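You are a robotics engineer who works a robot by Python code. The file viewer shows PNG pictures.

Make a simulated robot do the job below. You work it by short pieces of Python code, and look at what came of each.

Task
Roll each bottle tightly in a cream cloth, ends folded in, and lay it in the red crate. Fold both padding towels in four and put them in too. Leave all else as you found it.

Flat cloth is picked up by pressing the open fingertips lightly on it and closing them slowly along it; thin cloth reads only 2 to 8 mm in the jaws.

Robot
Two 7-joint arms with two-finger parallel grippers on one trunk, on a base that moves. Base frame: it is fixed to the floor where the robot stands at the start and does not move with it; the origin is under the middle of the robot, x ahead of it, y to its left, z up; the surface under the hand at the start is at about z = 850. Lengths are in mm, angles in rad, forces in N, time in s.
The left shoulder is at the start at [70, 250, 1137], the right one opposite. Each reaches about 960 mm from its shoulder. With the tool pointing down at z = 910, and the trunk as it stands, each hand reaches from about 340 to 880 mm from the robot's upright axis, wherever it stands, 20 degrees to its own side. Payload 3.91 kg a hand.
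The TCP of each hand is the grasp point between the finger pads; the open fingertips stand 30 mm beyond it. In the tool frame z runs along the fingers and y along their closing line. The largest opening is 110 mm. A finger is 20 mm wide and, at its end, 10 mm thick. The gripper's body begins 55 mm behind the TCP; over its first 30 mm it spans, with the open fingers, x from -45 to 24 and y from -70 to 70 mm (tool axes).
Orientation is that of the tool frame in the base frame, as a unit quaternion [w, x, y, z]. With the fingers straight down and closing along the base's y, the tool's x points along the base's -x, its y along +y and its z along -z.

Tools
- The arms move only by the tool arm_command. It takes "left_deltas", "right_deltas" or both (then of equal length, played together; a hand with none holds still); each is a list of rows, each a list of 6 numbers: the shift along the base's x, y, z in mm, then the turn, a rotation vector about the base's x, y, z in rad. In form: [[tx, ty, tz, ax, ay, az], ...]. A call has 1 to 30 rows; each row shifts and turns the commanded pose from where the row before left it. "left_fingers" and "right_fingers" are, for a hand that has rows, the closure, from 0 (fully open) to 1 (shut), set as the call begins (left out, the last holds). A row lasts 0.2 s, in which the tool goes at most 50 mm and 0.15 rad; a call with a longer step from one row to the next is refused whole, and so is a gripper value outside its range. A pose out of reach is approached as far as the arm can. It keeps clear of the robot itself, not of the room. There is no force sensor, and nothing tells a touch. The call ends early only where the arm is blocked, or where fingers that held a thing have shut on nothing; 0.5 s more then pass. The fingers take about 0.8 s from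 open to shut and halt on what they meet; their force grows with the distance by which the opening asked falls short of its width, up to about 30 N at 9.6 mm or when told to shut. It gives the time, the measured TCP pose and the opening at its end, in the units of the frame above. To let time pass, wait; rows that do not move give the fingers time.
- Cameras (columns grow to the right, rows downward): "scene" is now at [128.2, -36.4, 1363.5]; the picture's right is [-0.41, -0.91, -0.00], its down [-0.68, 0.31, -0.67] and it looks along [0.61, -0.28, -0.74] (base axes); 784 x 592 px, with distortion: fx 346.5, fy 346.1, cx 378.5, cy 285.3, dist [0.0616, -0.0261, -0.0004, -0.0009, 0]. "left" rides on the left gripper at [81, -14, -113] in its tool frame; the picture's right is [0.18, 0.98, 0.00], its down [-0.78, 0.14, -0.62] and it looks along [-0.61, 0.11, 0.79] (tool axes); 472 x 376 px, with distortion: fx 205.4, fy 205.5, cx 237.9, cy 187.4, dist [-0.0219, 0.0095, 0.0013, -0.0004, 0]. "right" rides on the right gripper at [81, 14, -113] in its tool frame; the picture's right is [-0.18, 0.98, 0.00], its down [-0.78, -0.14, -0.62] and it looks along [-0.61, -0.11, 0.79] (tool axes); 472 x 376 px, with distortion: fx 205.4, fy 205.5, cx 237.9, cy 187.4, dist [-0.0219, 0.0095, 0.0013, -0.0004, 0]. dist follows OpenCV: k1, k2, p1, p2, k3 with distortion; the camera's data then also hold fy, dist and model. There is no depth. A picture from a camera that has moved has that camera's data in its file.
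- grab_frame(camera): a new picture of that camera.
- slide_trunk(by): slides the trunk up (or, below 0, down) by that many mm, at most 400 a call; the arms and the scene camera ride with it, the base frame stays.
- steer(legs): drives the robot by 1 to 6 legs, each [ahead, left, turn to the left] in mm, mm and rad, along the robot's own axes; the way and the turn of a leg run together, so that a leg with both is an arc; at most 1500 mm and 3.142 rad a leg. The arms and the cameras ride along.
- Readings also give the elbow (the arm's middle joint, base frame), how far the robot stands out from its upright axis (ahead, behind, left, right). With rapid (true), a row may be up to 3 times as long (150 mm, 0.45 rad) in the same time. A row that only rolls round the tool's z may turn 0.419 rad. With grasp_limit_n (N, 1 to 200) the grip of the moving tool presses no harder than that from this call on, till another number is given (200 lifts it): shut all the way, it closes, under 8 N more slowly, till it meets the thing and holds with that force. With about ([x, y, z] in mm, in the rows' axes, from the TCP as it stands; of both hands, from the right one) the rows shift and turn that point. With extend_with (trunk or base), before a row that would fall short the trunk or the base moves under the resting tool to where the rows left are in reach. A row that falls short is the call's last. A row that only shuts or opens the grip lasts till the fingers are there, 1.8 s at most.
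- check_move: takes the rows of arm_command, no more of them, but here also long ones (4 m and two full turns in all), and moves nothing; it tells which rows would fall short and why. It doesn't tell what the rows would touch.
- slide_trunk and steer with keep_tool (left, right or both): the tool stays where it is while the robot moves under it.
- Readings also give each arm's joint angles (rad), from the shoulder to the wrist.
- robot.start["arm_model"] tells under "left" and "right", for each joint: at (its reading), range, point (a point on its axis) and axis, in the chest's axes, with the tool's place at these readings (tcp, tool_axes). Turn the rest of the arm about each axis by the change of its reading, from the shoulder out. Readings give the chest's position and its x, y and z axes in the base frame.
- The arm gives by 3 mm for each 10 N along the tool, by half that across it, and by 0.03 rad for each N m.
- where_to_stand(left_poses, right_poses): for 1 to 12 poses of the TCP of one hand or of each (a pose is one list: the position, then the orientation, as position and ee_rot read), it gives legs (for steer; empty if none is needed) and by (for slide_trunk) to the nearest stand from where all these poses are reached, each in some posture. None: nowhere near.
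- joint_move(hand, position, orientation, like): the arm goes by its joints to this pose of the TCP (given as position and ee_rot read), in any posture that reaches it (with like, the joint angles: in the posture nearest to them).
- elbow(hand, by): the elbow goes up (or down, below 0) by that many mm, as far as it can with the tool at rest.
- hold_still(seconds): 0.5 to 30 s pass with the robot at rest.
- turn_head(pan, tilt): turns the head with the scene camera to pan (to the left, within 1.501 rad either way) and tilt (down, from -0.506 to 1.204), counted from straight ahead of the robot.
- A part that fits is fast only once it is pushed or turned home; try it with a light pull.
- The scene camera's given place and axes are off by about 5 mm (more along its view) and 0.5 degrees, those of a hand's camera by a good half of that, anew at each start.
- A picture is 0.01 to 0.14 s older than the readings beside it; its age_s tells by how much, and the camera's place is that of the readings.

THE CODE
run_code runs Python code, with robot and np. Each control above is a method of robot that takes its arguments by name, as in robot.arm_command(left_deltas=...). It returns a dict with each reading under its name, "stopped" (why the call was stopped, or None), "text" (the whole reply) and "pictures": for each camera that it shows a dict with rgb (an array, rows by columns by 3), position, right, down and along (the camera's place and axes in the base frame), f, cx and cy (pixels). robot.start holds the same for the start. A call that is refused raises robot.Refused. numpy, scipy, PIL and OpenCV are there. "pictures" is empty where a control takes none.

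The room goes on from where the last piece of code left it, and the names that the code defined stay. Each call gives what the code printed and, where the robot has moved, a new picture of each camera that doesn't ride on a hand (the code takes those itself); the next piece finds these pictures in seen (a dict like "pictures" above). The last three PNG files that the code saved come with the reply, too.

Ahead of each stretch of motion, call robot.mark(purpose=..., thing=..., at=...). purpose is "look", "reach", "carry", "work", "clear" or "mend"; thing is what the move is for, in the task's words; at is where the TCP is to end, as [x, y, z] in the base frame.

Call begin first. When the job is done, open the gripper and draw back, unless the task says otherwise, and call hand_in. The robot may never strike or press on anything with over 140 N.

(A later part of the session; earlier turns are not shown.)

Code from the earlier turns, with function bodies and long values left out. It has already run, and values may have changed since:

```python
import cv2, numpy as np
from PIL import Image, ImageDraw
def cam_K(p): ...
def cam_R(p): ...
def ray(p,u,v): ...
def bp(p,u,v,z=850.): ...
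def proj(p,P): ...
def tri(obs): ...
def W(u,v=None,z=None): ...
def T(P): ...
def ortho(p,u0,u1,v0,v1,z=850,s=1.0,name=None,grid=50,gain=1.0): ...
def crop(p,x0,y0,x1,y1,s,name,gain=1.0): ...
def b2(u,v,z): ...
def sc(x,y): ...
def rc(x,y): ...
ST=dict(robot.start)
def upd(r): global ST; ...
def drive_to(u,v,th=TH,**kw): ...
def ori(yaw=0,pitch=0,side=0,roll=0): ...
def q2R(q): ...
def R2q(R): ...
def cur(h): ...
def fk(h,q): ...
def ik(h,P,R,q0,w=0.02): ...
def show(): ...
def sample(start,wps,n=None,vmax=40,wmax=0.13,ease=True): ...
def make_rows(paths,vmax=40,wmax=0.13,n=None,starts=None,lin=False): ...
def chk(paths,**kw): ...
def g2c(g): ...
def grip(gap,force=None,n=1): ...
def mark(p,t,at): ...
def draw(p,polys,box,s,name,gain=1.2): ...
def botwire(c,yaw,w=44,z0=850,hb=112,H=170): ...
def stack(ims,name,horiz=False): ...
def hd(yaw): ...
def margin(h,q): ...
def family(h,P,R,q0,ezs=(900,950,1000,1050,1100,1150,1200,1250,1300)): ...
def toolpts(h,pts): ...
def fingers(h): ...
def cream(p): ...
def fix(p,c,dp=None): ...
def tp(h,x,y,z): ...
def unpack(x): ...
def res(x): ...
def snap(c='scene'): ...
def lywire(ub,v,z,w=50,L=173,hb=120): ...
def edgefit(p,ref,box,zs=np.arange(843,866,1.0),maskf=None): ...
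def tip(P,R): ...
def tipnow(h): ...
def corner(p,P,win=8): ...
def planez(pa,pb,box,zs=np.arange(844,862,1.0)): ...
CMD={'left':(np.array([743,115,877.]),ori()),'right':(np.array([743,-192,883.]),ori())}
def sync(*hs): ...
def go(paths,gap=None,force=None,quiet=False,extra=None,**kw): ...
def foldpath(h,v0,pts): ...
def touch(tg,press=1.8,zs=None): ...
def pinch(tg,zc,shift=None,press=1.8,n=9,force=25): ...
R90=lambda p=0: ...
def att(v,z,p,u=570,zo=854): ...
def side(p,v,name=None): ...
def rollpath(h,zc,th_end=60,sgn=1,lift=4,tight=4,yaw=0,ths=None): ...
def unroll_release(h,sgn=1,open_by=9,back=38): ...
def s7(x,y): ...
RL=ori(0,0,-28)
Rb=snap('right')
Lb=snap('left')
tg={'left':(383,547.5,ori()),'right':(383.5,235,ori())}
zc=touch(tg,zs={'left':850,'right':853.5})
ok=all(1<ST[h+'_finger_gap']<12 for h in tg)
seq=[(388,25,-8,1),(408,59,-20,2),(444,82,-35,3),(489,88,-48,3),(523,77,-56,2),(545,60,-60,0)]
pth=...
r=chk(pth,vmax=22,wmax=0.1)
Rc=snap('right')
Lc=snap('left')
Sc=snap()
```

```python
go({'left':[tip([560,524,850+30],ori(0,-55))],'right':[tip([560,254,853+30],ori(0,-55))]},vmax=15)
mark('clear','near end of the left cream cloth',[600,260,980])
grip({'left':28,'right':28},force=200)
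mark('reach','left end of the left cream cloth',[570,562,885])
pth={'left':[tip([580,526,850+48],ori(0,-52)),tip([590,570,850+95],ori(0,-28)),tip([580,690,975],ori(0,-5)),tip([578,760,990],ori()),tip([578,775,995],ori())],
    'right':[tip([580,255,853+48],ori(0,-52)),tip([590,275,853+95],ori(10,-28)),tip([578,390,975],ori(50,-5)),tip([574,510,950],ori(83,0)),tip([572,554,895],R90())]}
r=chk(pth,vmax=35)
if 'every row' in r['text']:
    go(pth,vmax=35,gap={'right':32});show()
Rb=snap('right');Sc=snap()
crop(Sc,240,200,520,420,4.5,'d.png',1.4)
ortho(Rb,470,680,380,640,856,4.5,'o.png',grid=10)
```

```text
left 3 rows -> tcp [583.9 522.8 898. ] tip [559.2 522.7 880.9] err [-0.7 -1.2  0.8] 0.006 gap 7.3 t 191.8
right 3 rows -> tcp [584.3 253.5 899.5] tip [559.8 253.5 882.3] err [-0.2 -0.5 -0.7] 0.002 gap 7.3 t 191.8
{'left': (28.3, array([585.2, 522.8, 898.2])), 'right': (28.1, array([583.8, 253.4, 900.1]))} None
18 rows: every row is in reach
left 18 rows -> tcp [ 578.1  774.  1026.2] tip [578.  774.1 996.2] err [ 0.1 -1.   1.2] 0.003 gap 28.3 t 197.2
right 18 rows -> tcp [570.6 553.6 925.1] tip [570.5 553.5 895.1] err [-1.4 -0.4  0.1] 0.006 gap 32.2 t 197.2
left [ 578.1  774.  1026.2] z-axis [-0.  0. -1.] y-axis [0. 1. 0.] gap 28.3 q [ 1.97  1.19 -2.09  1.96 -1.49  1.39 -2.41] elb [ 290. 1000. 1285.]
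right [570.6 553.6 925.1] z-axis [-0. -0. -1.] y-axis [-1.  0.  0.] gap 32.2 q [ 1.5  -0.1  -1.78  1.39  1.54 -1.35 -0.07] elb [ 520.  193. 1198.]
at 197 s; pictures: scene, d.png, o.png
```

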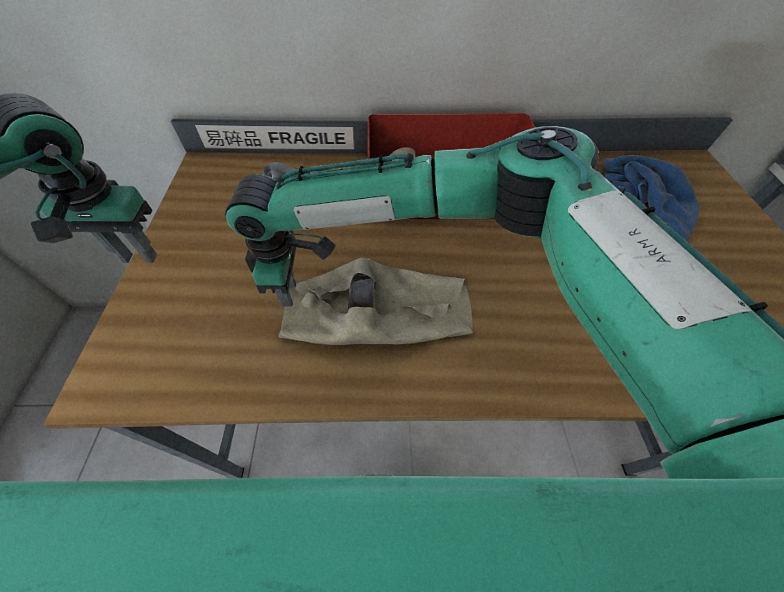

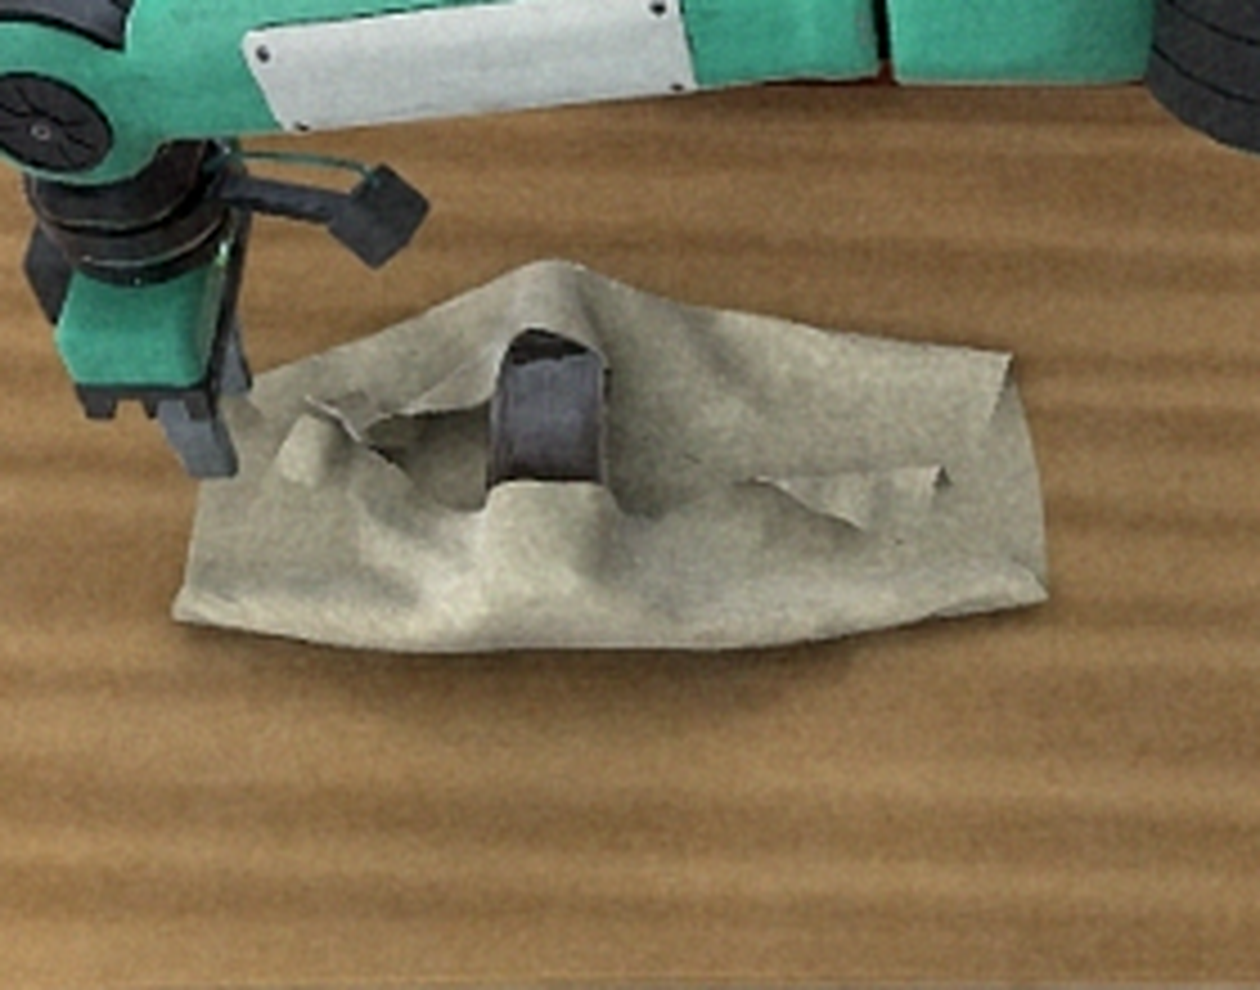

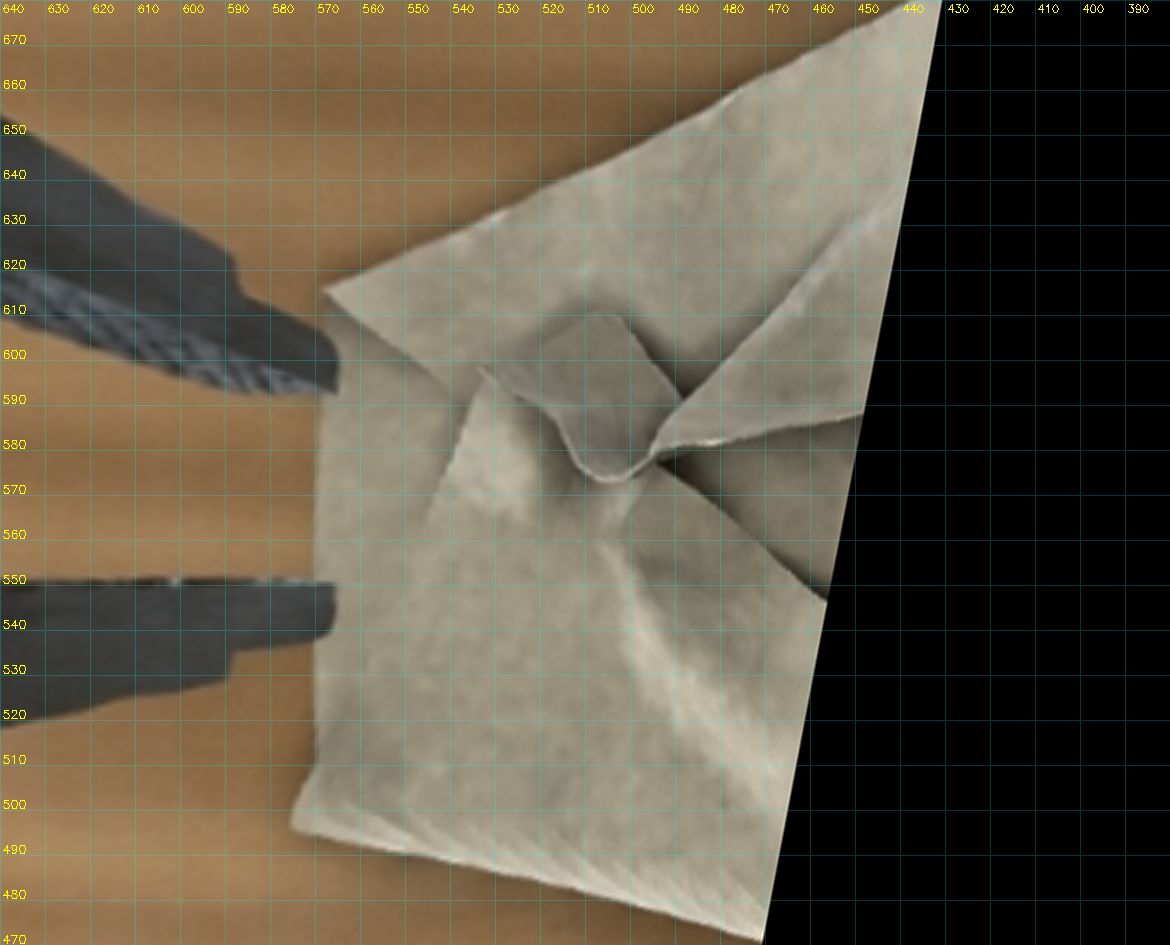

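```python
DV=418.5
tg={'right':(572,562,R90())}
go({'right':[tip([572,562,866],R90())]},gap={'right':36},vmax=18,quiet=True)
zc=touch(tg,zs={'right':854})
mark('work','left end of the left cream cloth',[571,360,931])
pinch(tg,zc,n=8)
def att(v,z,p,u=571,zo=854):
    R=R90(p); return tip(np.array([u,v+DV,zo+z])-10*R[:,0],R)
if ST['right_finger_gap']>1:
    go({'right':[att(127,25,6),att(108,60,16),att(77,88,28),att(42,100,40),att(8,96,50),att(-13,80,56),att(-26,66,58),att(-38,57,56)]},vmax=20,wmax=0.1)
Rc=snap('right');crop(Rc,0,0,472,280,2.5,'c.png',1.4);Sc=snap();crop(Sc,240,200,520,420,4.5,'d.png',1.4)
```

```text
contact {'right': 854.5} cmd {'right': 851.5}
slow {'right': 2.1}
{'right': (1.8, array([571. , 561.1, 884.5]))} None
right 14 rows -> tcp [570.1 360.1 936.1] tip [570.1 385.  919.3] err [-0.9 -1.1  0. ] 0.006 gap 1.8 t 206.8
at 207 s; pictures: scene, c.png, d.png
```

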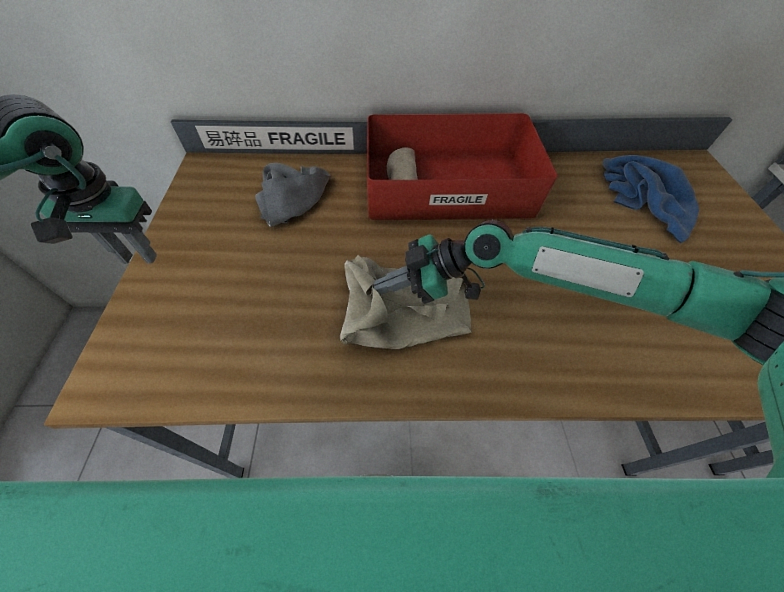

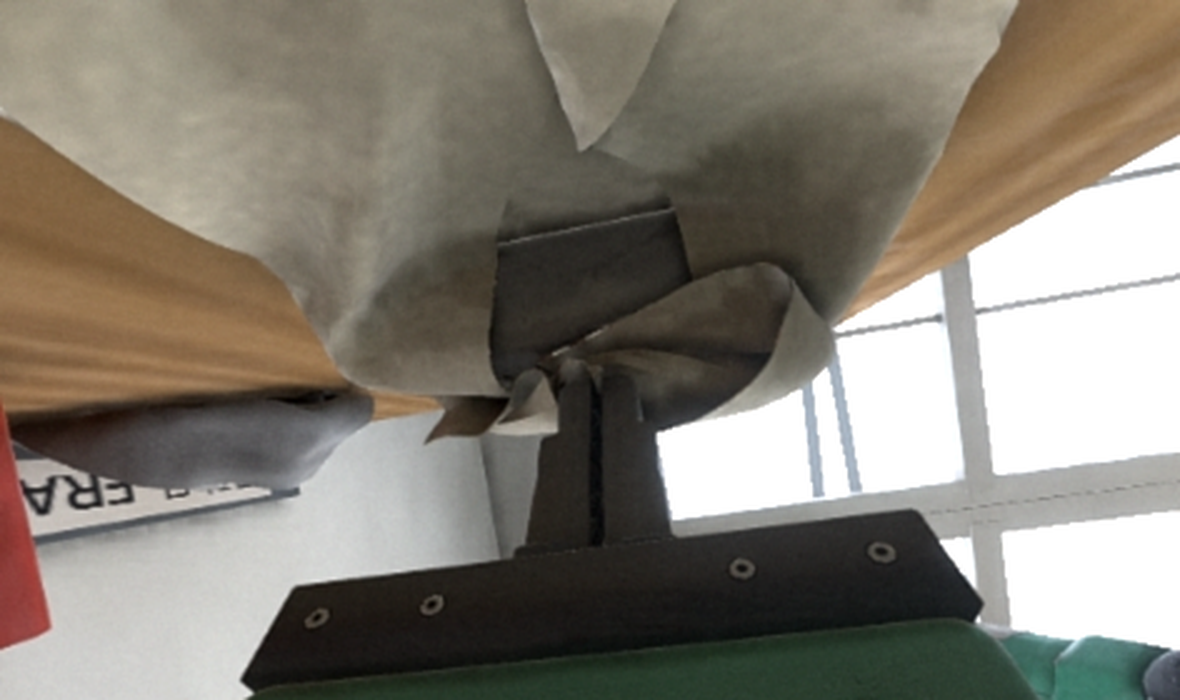

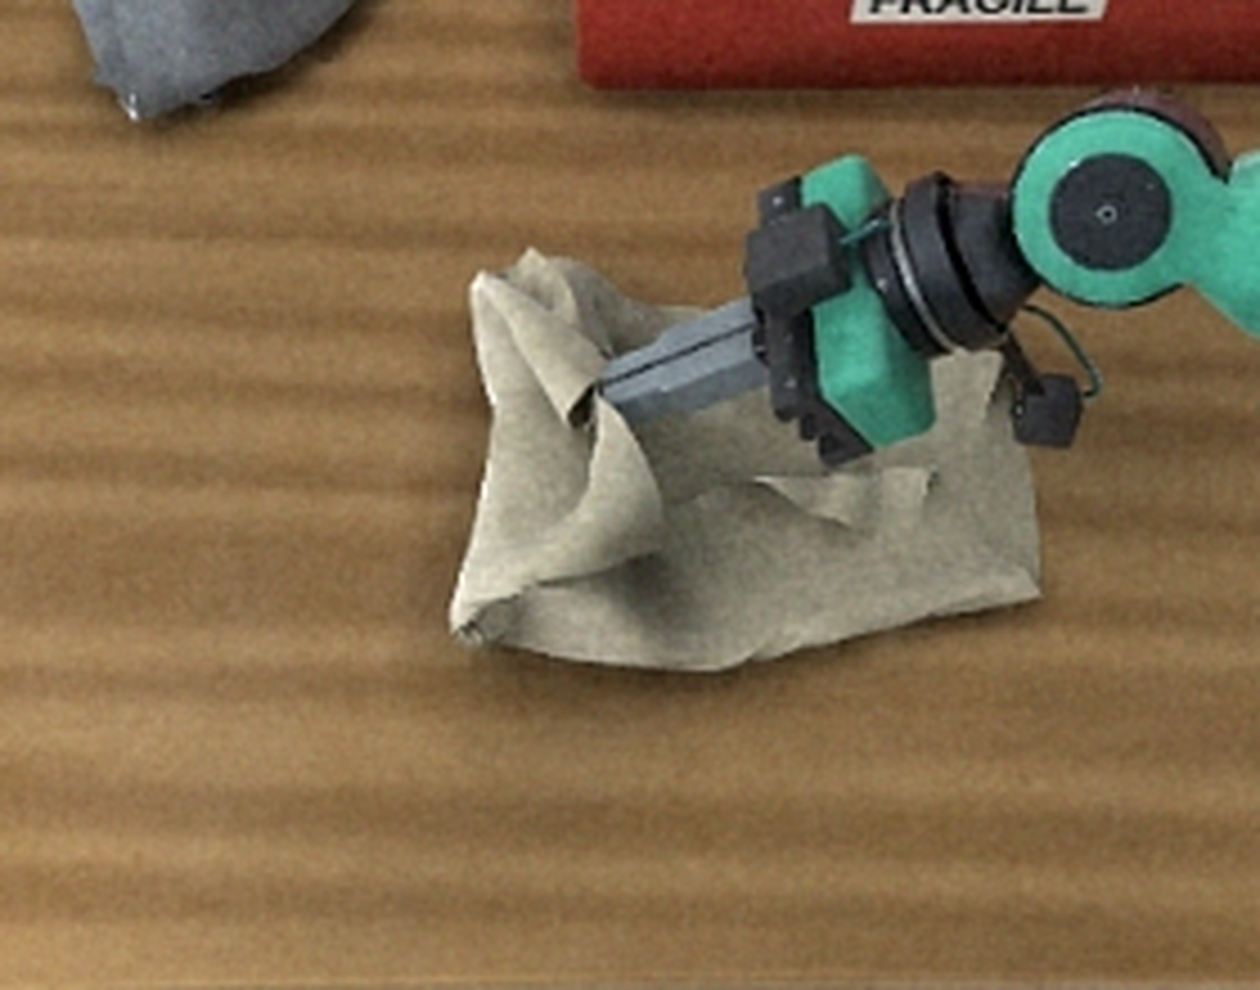

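```python
mark('work','second bottle in its cream cloth',att(-106,13,44)[0])
go({'right':[att(-44,52,55),att(-53,48,54),att(-65,40,52),att(-76,30,50),att(-88,22,47),att(-98,16,45),att(-106,13,44)]},vmax=9)
Rd=snap('right');crop(Rd,0,0,472,280,2.5,'c.png',1.4);Sd=snap();crop(Sd,320,220,490,370,7,'d.png',1.4)
```

```text
right 9 rows -> tcp [570.3 297.1 895.7] tip [570.2 317.9 874.1] err [-0.7 -1.7  0.2] 0.005 gap 1.8 t 209.2
at 209 s; pictures: scene, c.png, d.png
```

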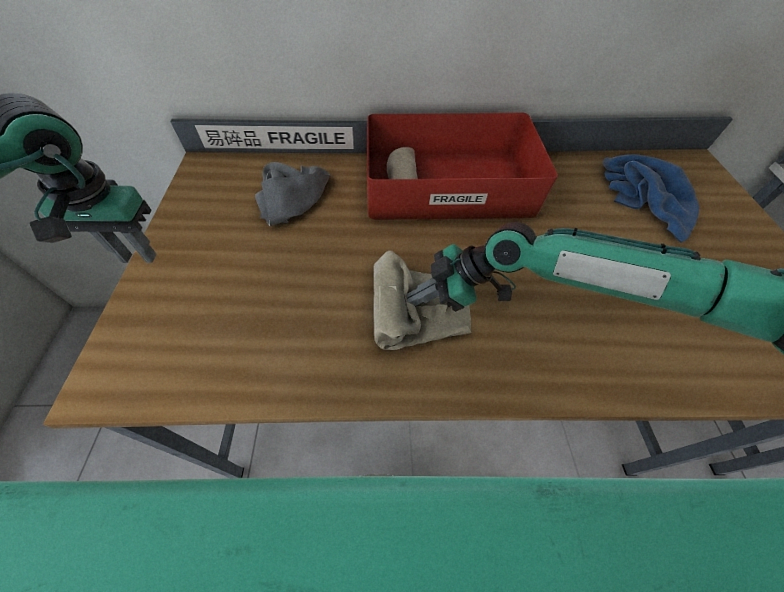

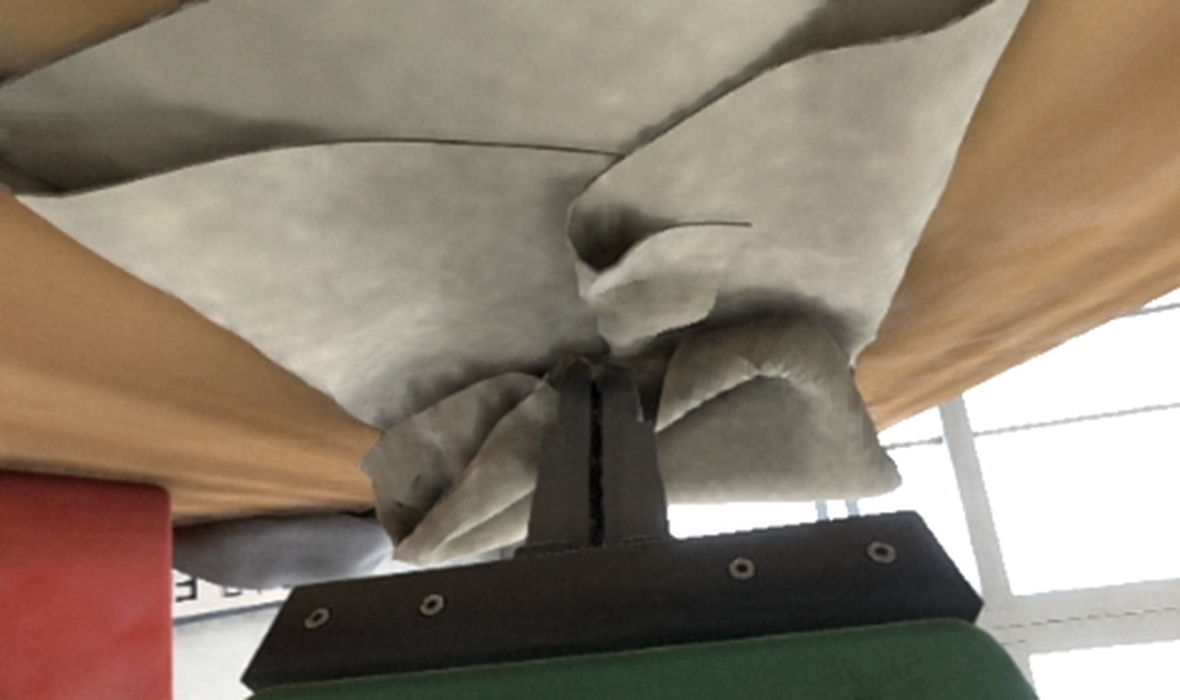

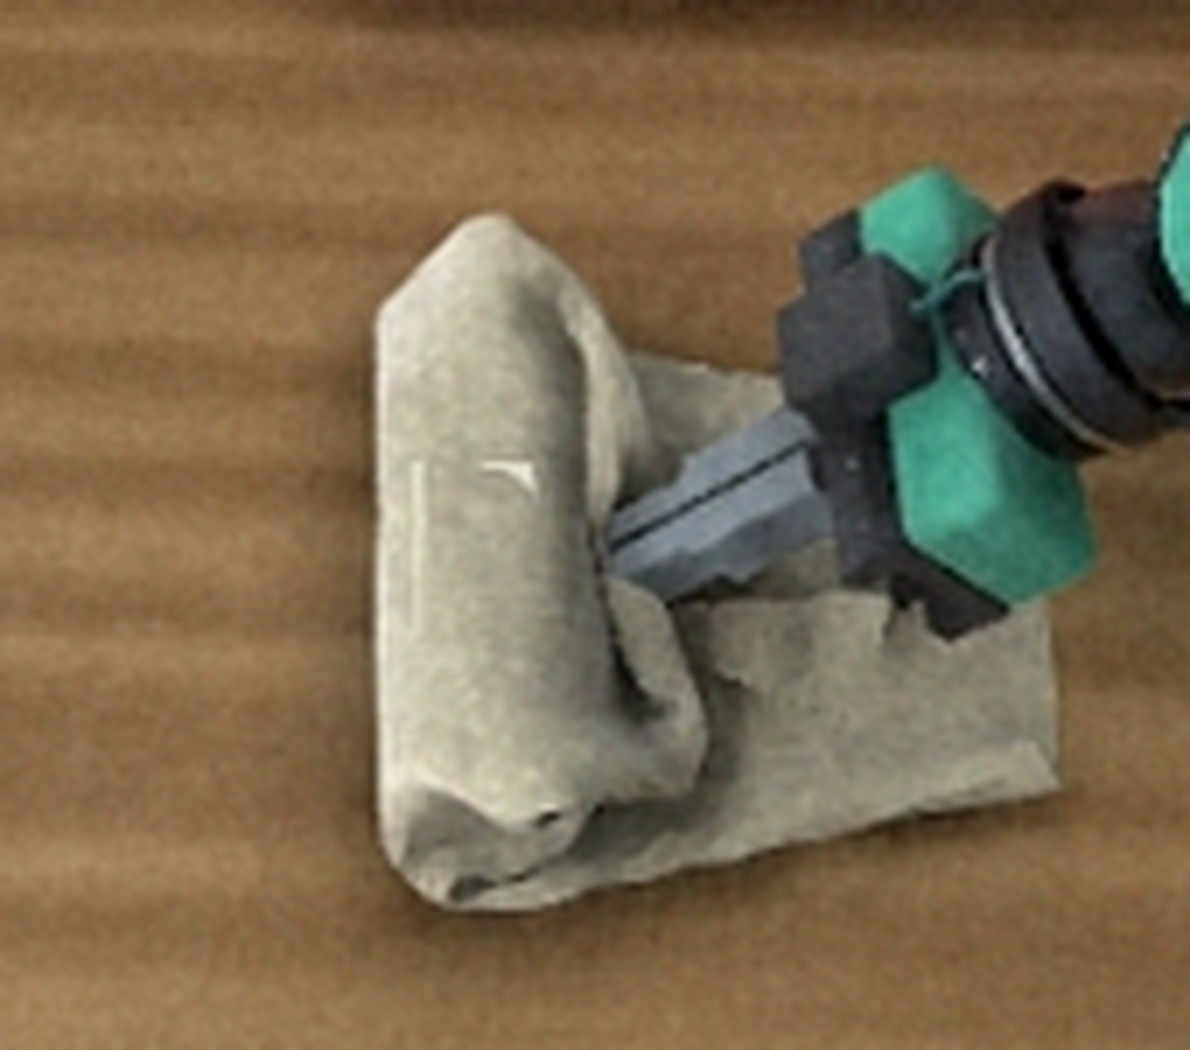

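```python
mark('clear','second bottle in its cream cloth',[570,260,950])
grip({'right':14},force=200)
go({'right':[tip([571,-122+DV,890],R90(44)),tip([570,-140+DV,935],ori(70,25))]},vmax=25,quiet=True)
mark('reach','second bottle in its cream cloth',[562,366,913])
go({'right':[tip([565,-110+DV,962],ori(30,8)),tip([562,-56+DV,950],ori())],'left':[tip([565,640,965],ori(0,0,-14)),tip([555,515,925],RL)]},gap={'right':95,'left':0})
Rd=snap('right');Sd=snap();crop(Sd,320,220,490,370,7,'d.png',1.4)
ortho(Rd,440,700,180,460,895,3.5,'o.png',grid=20)
```

```text
{'right': (13.8, array([570.3, 297.6, 895.9]))} None
right 11 rows -> tcp [561.  361.  980.1] tip [560.9 361.  950.1] err [-1.  -1.5  0.1] 0.003 gap 95.2 t 214.3
left 11 rows -> tcp [555.6 528.  952.2] tip [555.5 513.9 925.7] err [ 0.6 -1.1  0.7] 0.003 gap 0.0 t 214.3
at 214 s; pictures: scene, d.png, o.png
```

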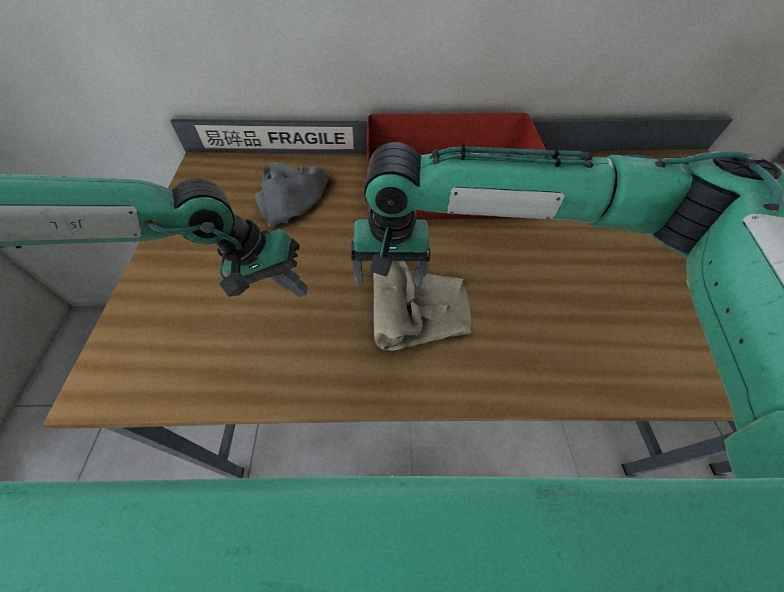

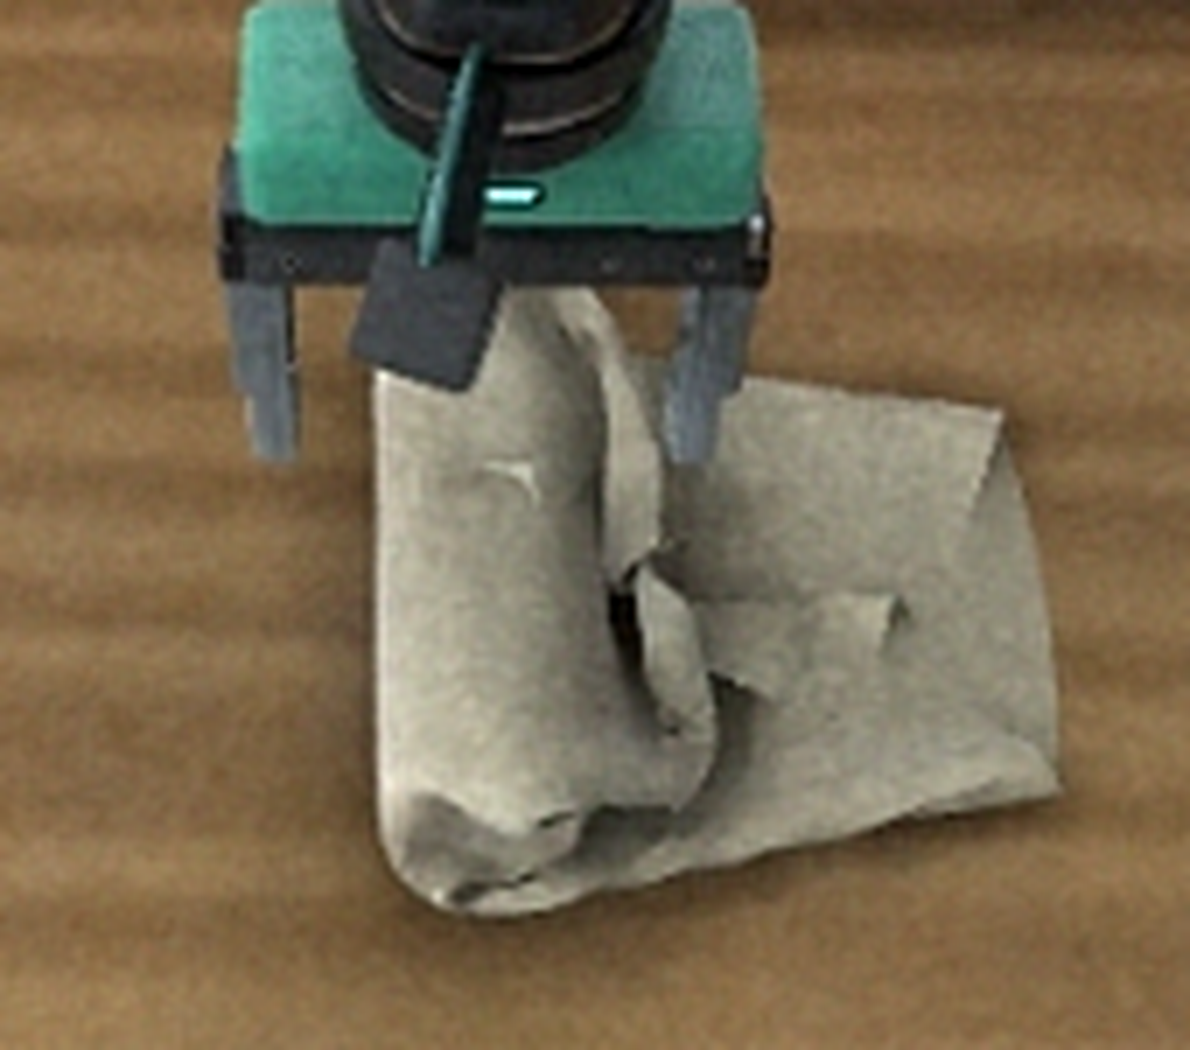

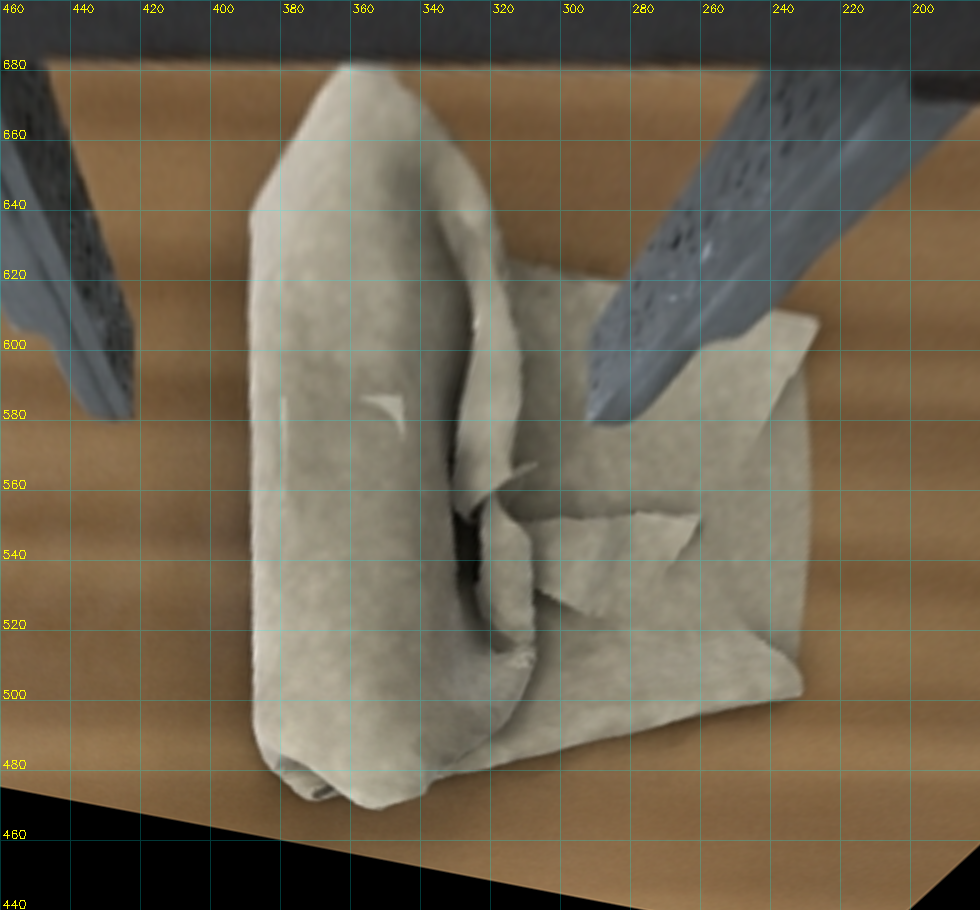

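```python
def quarter(vc,u=560,ztip=883,opening=90,tight=8,thing='second bottle in its cream cloth'):
    mark('reach',thing,[u,vc,ztip+30])
    go({'right':[tip([u,vc,925],ori()),tip([u,vc,ztip],ori())],'left':[tip([u-6,vc+146,920],RL),tip([u-6,vc+142,915],RL)]},vmax=25,gap={'right':opening},quiet=True)
    grip({'right':0},force=16)
    if ST['right_finger_gap']>64: print('odd gap');return False
    rp=rollpath('right',881,th_end=65,lift=4,tight=tight); s=tight-8
    lp=[tip([u-6,vc+dv+s*k,z],RL) for k,(dv,z) in zip((.2,.4,.6,.8,1),[(134,912),(110,905),(78,898),(42,892),(10,888)])]
    r=chk({'right':rp,'left':lp},wmax=0.11)
    if 'every row' not in r['text']: return False
    mark('work',thing,rp[-1][0])
    r=go({'right':rp,'left':lp},wmax=0.11)
    if r['stopped']: return False
    global Sq; Sq=snap()
    P,R=CMD['right'];up=R[:,1]
    go({'right':[(P+up*2.5,R)],'left':[tip([u-6,vc+s+7,889],RL)]},gap={'right':ST['right_finger_gap']+9},force=200,n=1,quiet=True)
    go({'right':[(P+up*2-R[:,2]*25,R),(P+up*2-R[:,2]*50,R)],'left':[tip([u-6,vc+s-3,893],RL),tip([u-6,vc+s-16,899],RL)]},vmax=11)
    return True
def rehover(vc,u=560,thing='second bottle in its cream cloth'):
    mark('reach',thing,[u,vc,913])
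    t=tipnow('left')
    go({'left':[tip(t+[0,14,16],RL),tip([u-6,vc+105,930],RL),tip([u-6,vc+150,925],RL)],
        'right':[tip([u,vc-45,935],ori(0,0,56)),tip([u,vc-22,950],ori(0,0,30)),tip([u,vc,948],ori())]},gap={'right':92},wmax=0.135)
ok=quarter(363,opening=76)
Sd=snap();stack([draw(Sq,[],(330,220,500,370),5,None,1.4),draw(Sd,[],(330,220,500,370),5,None,1.4)],'d.png',True)
Rd=snap('right');crop(Rd,0,0,472,280,2.5,'c.png',1.2)
```

```text
{'right': (52.0, array([559. , 361.6, 913.8]))} None
11 rows: every row is in reach
right 11 rows -> tcp [558.9 304.7 904.6] tip [558.9 331.9 892. ] err [-1.1 -1.4  0.5] 0.005 gap 51.5 t 220.1
left 11 rows -> tcp [554.2 385.4 914.9] tip [554.  371.4 888.4] err [ 0.2 -1.6  0.4] 0.006 gap 0.0 t 220.1
right 5 rows -> tcp [558.1 261.  927.1] tip [558.1 288.2 914.4] err [-1.9 -0.6  0. ] 0.003 gap 60.6 t 222.3
left 5 rows -> tcp [553.8 359.3 926.3] tip [553.7 345.2 899.8] err [-0.2 -1.8  0.8] 0.004 gap 0.0 t 222.3
at 222 s; pictures: scene, d.png, c.png
```

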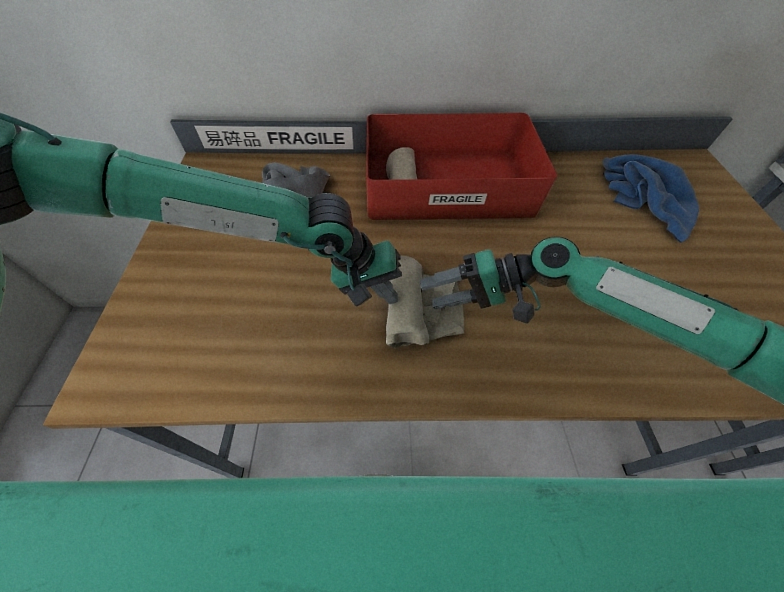

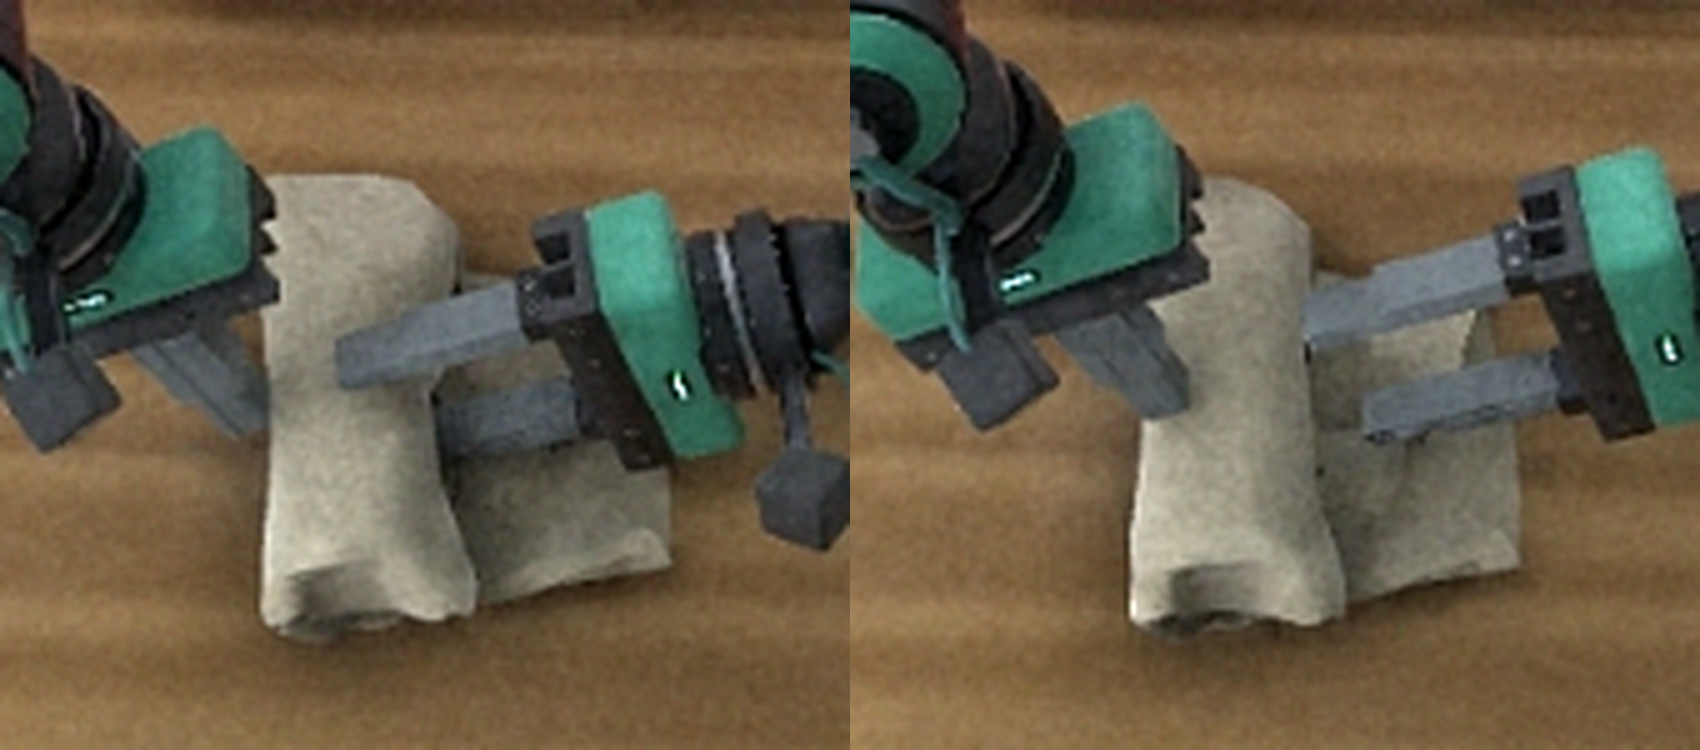

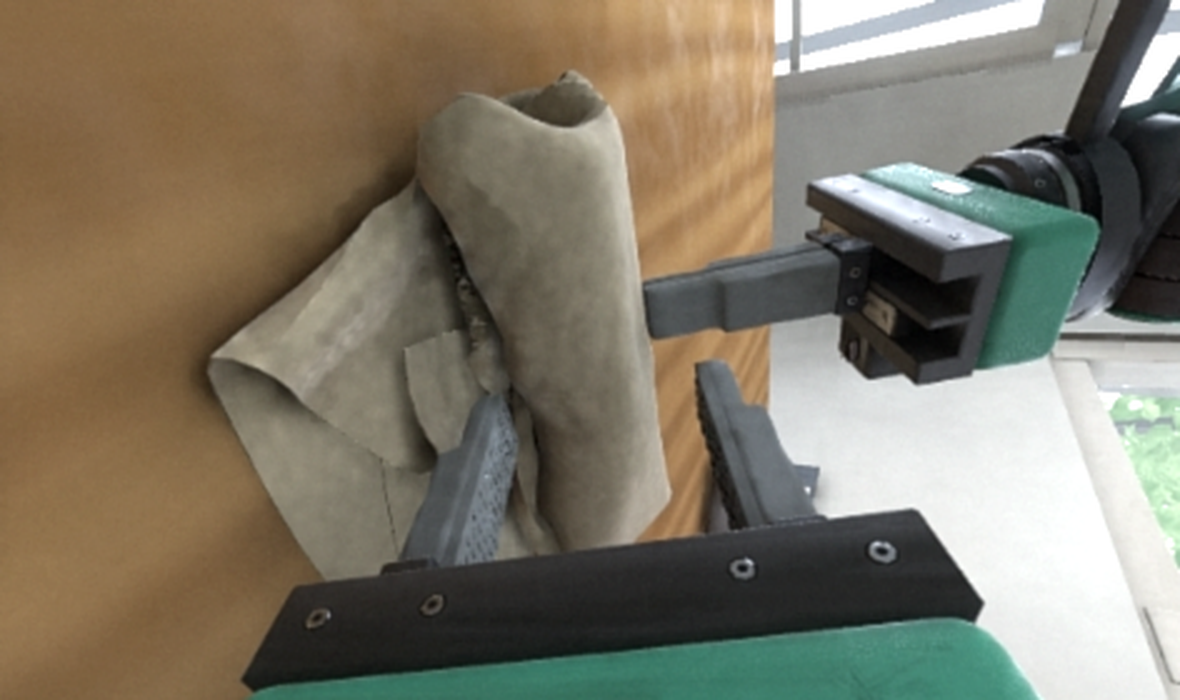

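```python
rehover(324)
Rd=snap('right');Sd=snap();crop(Sd,320,220,490,370,7,'d.png',1.4)
ortho(Rd,440,700,160,440,895,3.5,'o.png',grid=20)
```

```text
left 10 rows -> tcp [553.9 486.8 952.4] tip [553.8 472.8 925.9] err [-0.1 -1.2  0.9] 0.004 gap 0.0 t 225.5
right 10 rows -> tcp [558.9 323.5 977.9] tip [558.9 323.4 947.9] err [-1.1 -0.5 -0.1] 0.003 gap 91.5 t 225.5
at 226 s; pictures: scene, d.png, o.png
```

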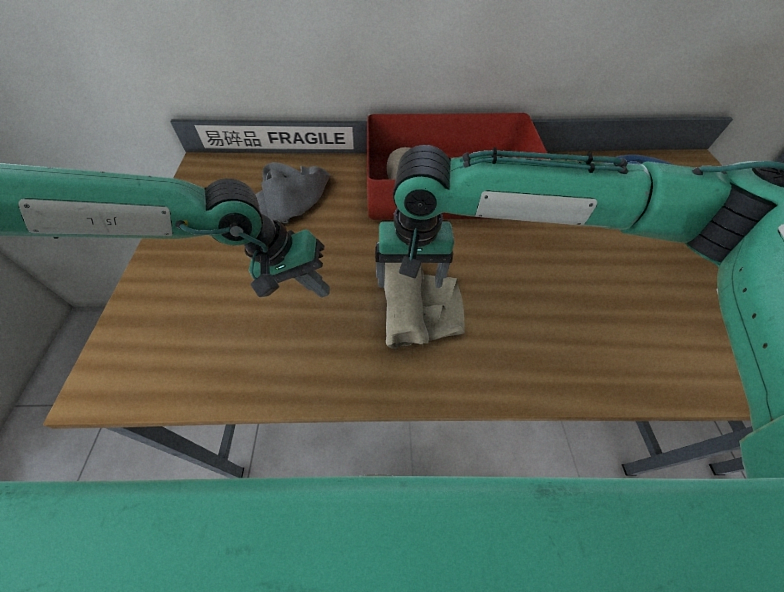

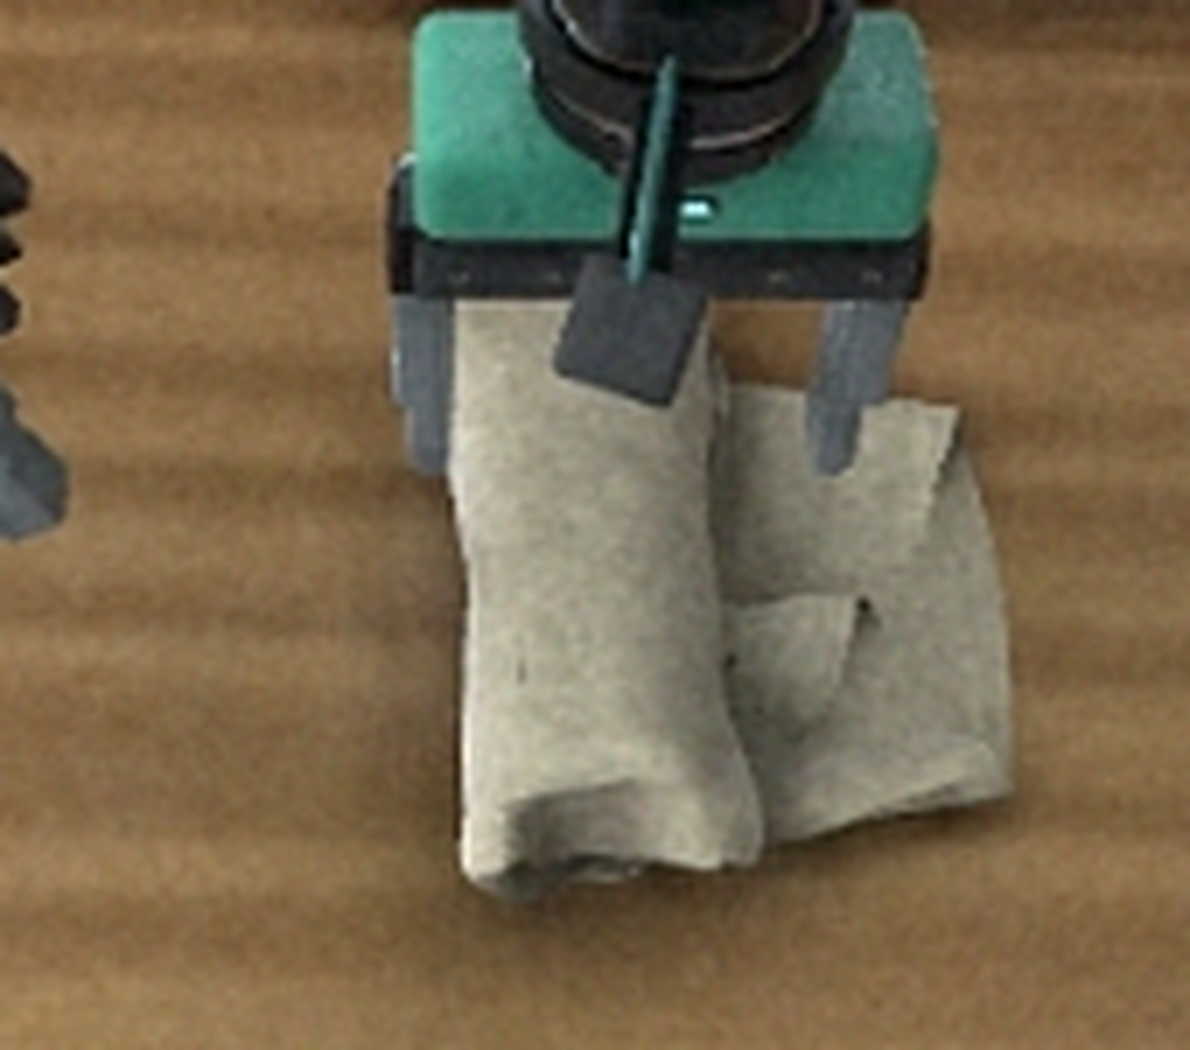

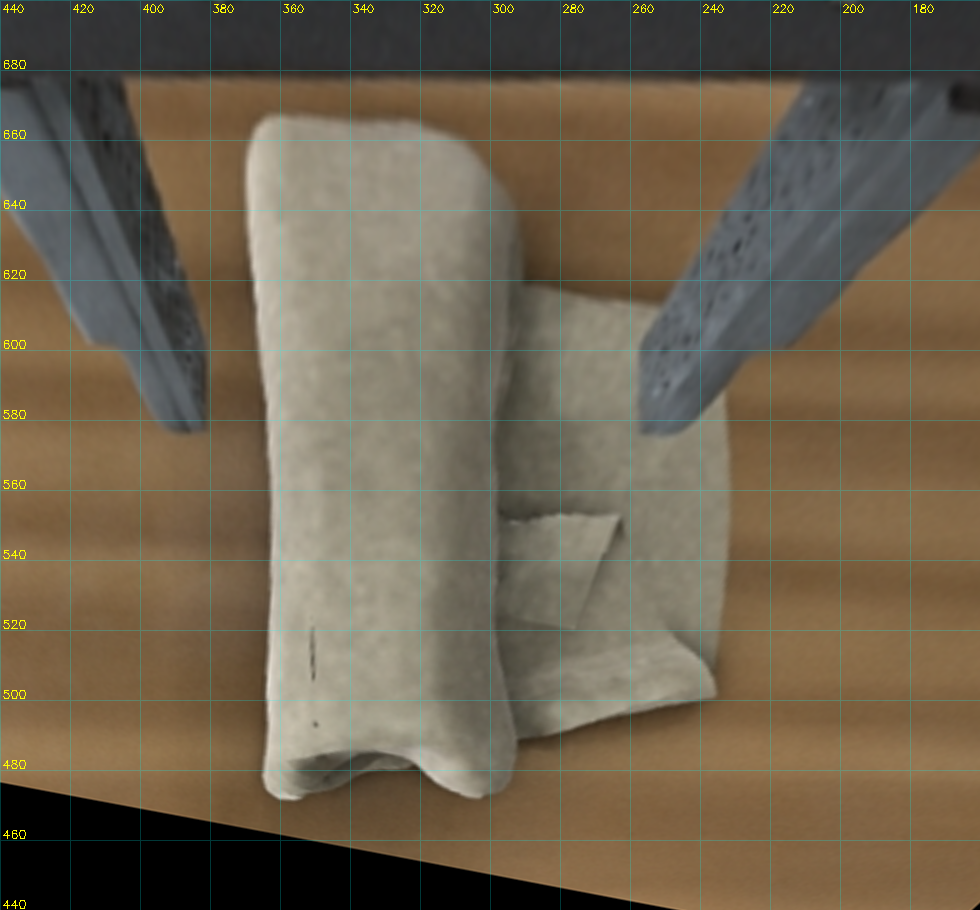

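```python
ok=quarter(331,opening=88,tight=14)
if ok: rehover(297)
Rd=snap('right');Sd=snap();stack([draw(Sq,[],(330,220,500,370),5,None,1.4),draw(Sd,[],(330,220,500,370),5,None,1.4)],'d.png',True)
ortho(Rd,440,700,160,440,895,3.5,'o.png',grid=20)
```

```text
{'right': (52.5, array([558.7, 330.6, 913. ]))} None
11 rows: every row is in reach
right 11 rows -> tcp [558.9 277.7 904.5] tip [558.8 304.9 891.7] err [-1.1 -2.9  0.4] 0.003 gap 52.3 t 231.7
left 11 rows -> tcp [553.7 359.4 915.6] tip [553.5 345.3 889.1] err [-0.3 -1.6  1.1] 0.006 gap 0.0 t 231.7
right 5 rows -> tcp [558.3 235.2 926.7] tip [558.2 262.4 914.2] err [-1.7 -1.  -0.4] 0.006 gap 61.1 t 234.5
left 5 rows -> tcp [553.3 332.9 926.2] tip [553.1 318.8 899.7] err [-0.7 -2.2  0.7] 0.006 gap 0.0 t 234.5
left 10 rows -> tcp [554.7 459.7 952.4] tip [554.6 445.6 925.9] err [ 0.7 -1.4  0.9] 0.004 gap 0.0 t 237.7
right 10 rows -> tcp [558.2 297.2 978.5] tip [558.1 297.2 948.5] err [-1.8  0.2  0.5] 0.004 gap 92.3 t 237.7
at 238 s; pictures: scene, d.png, o.png
```

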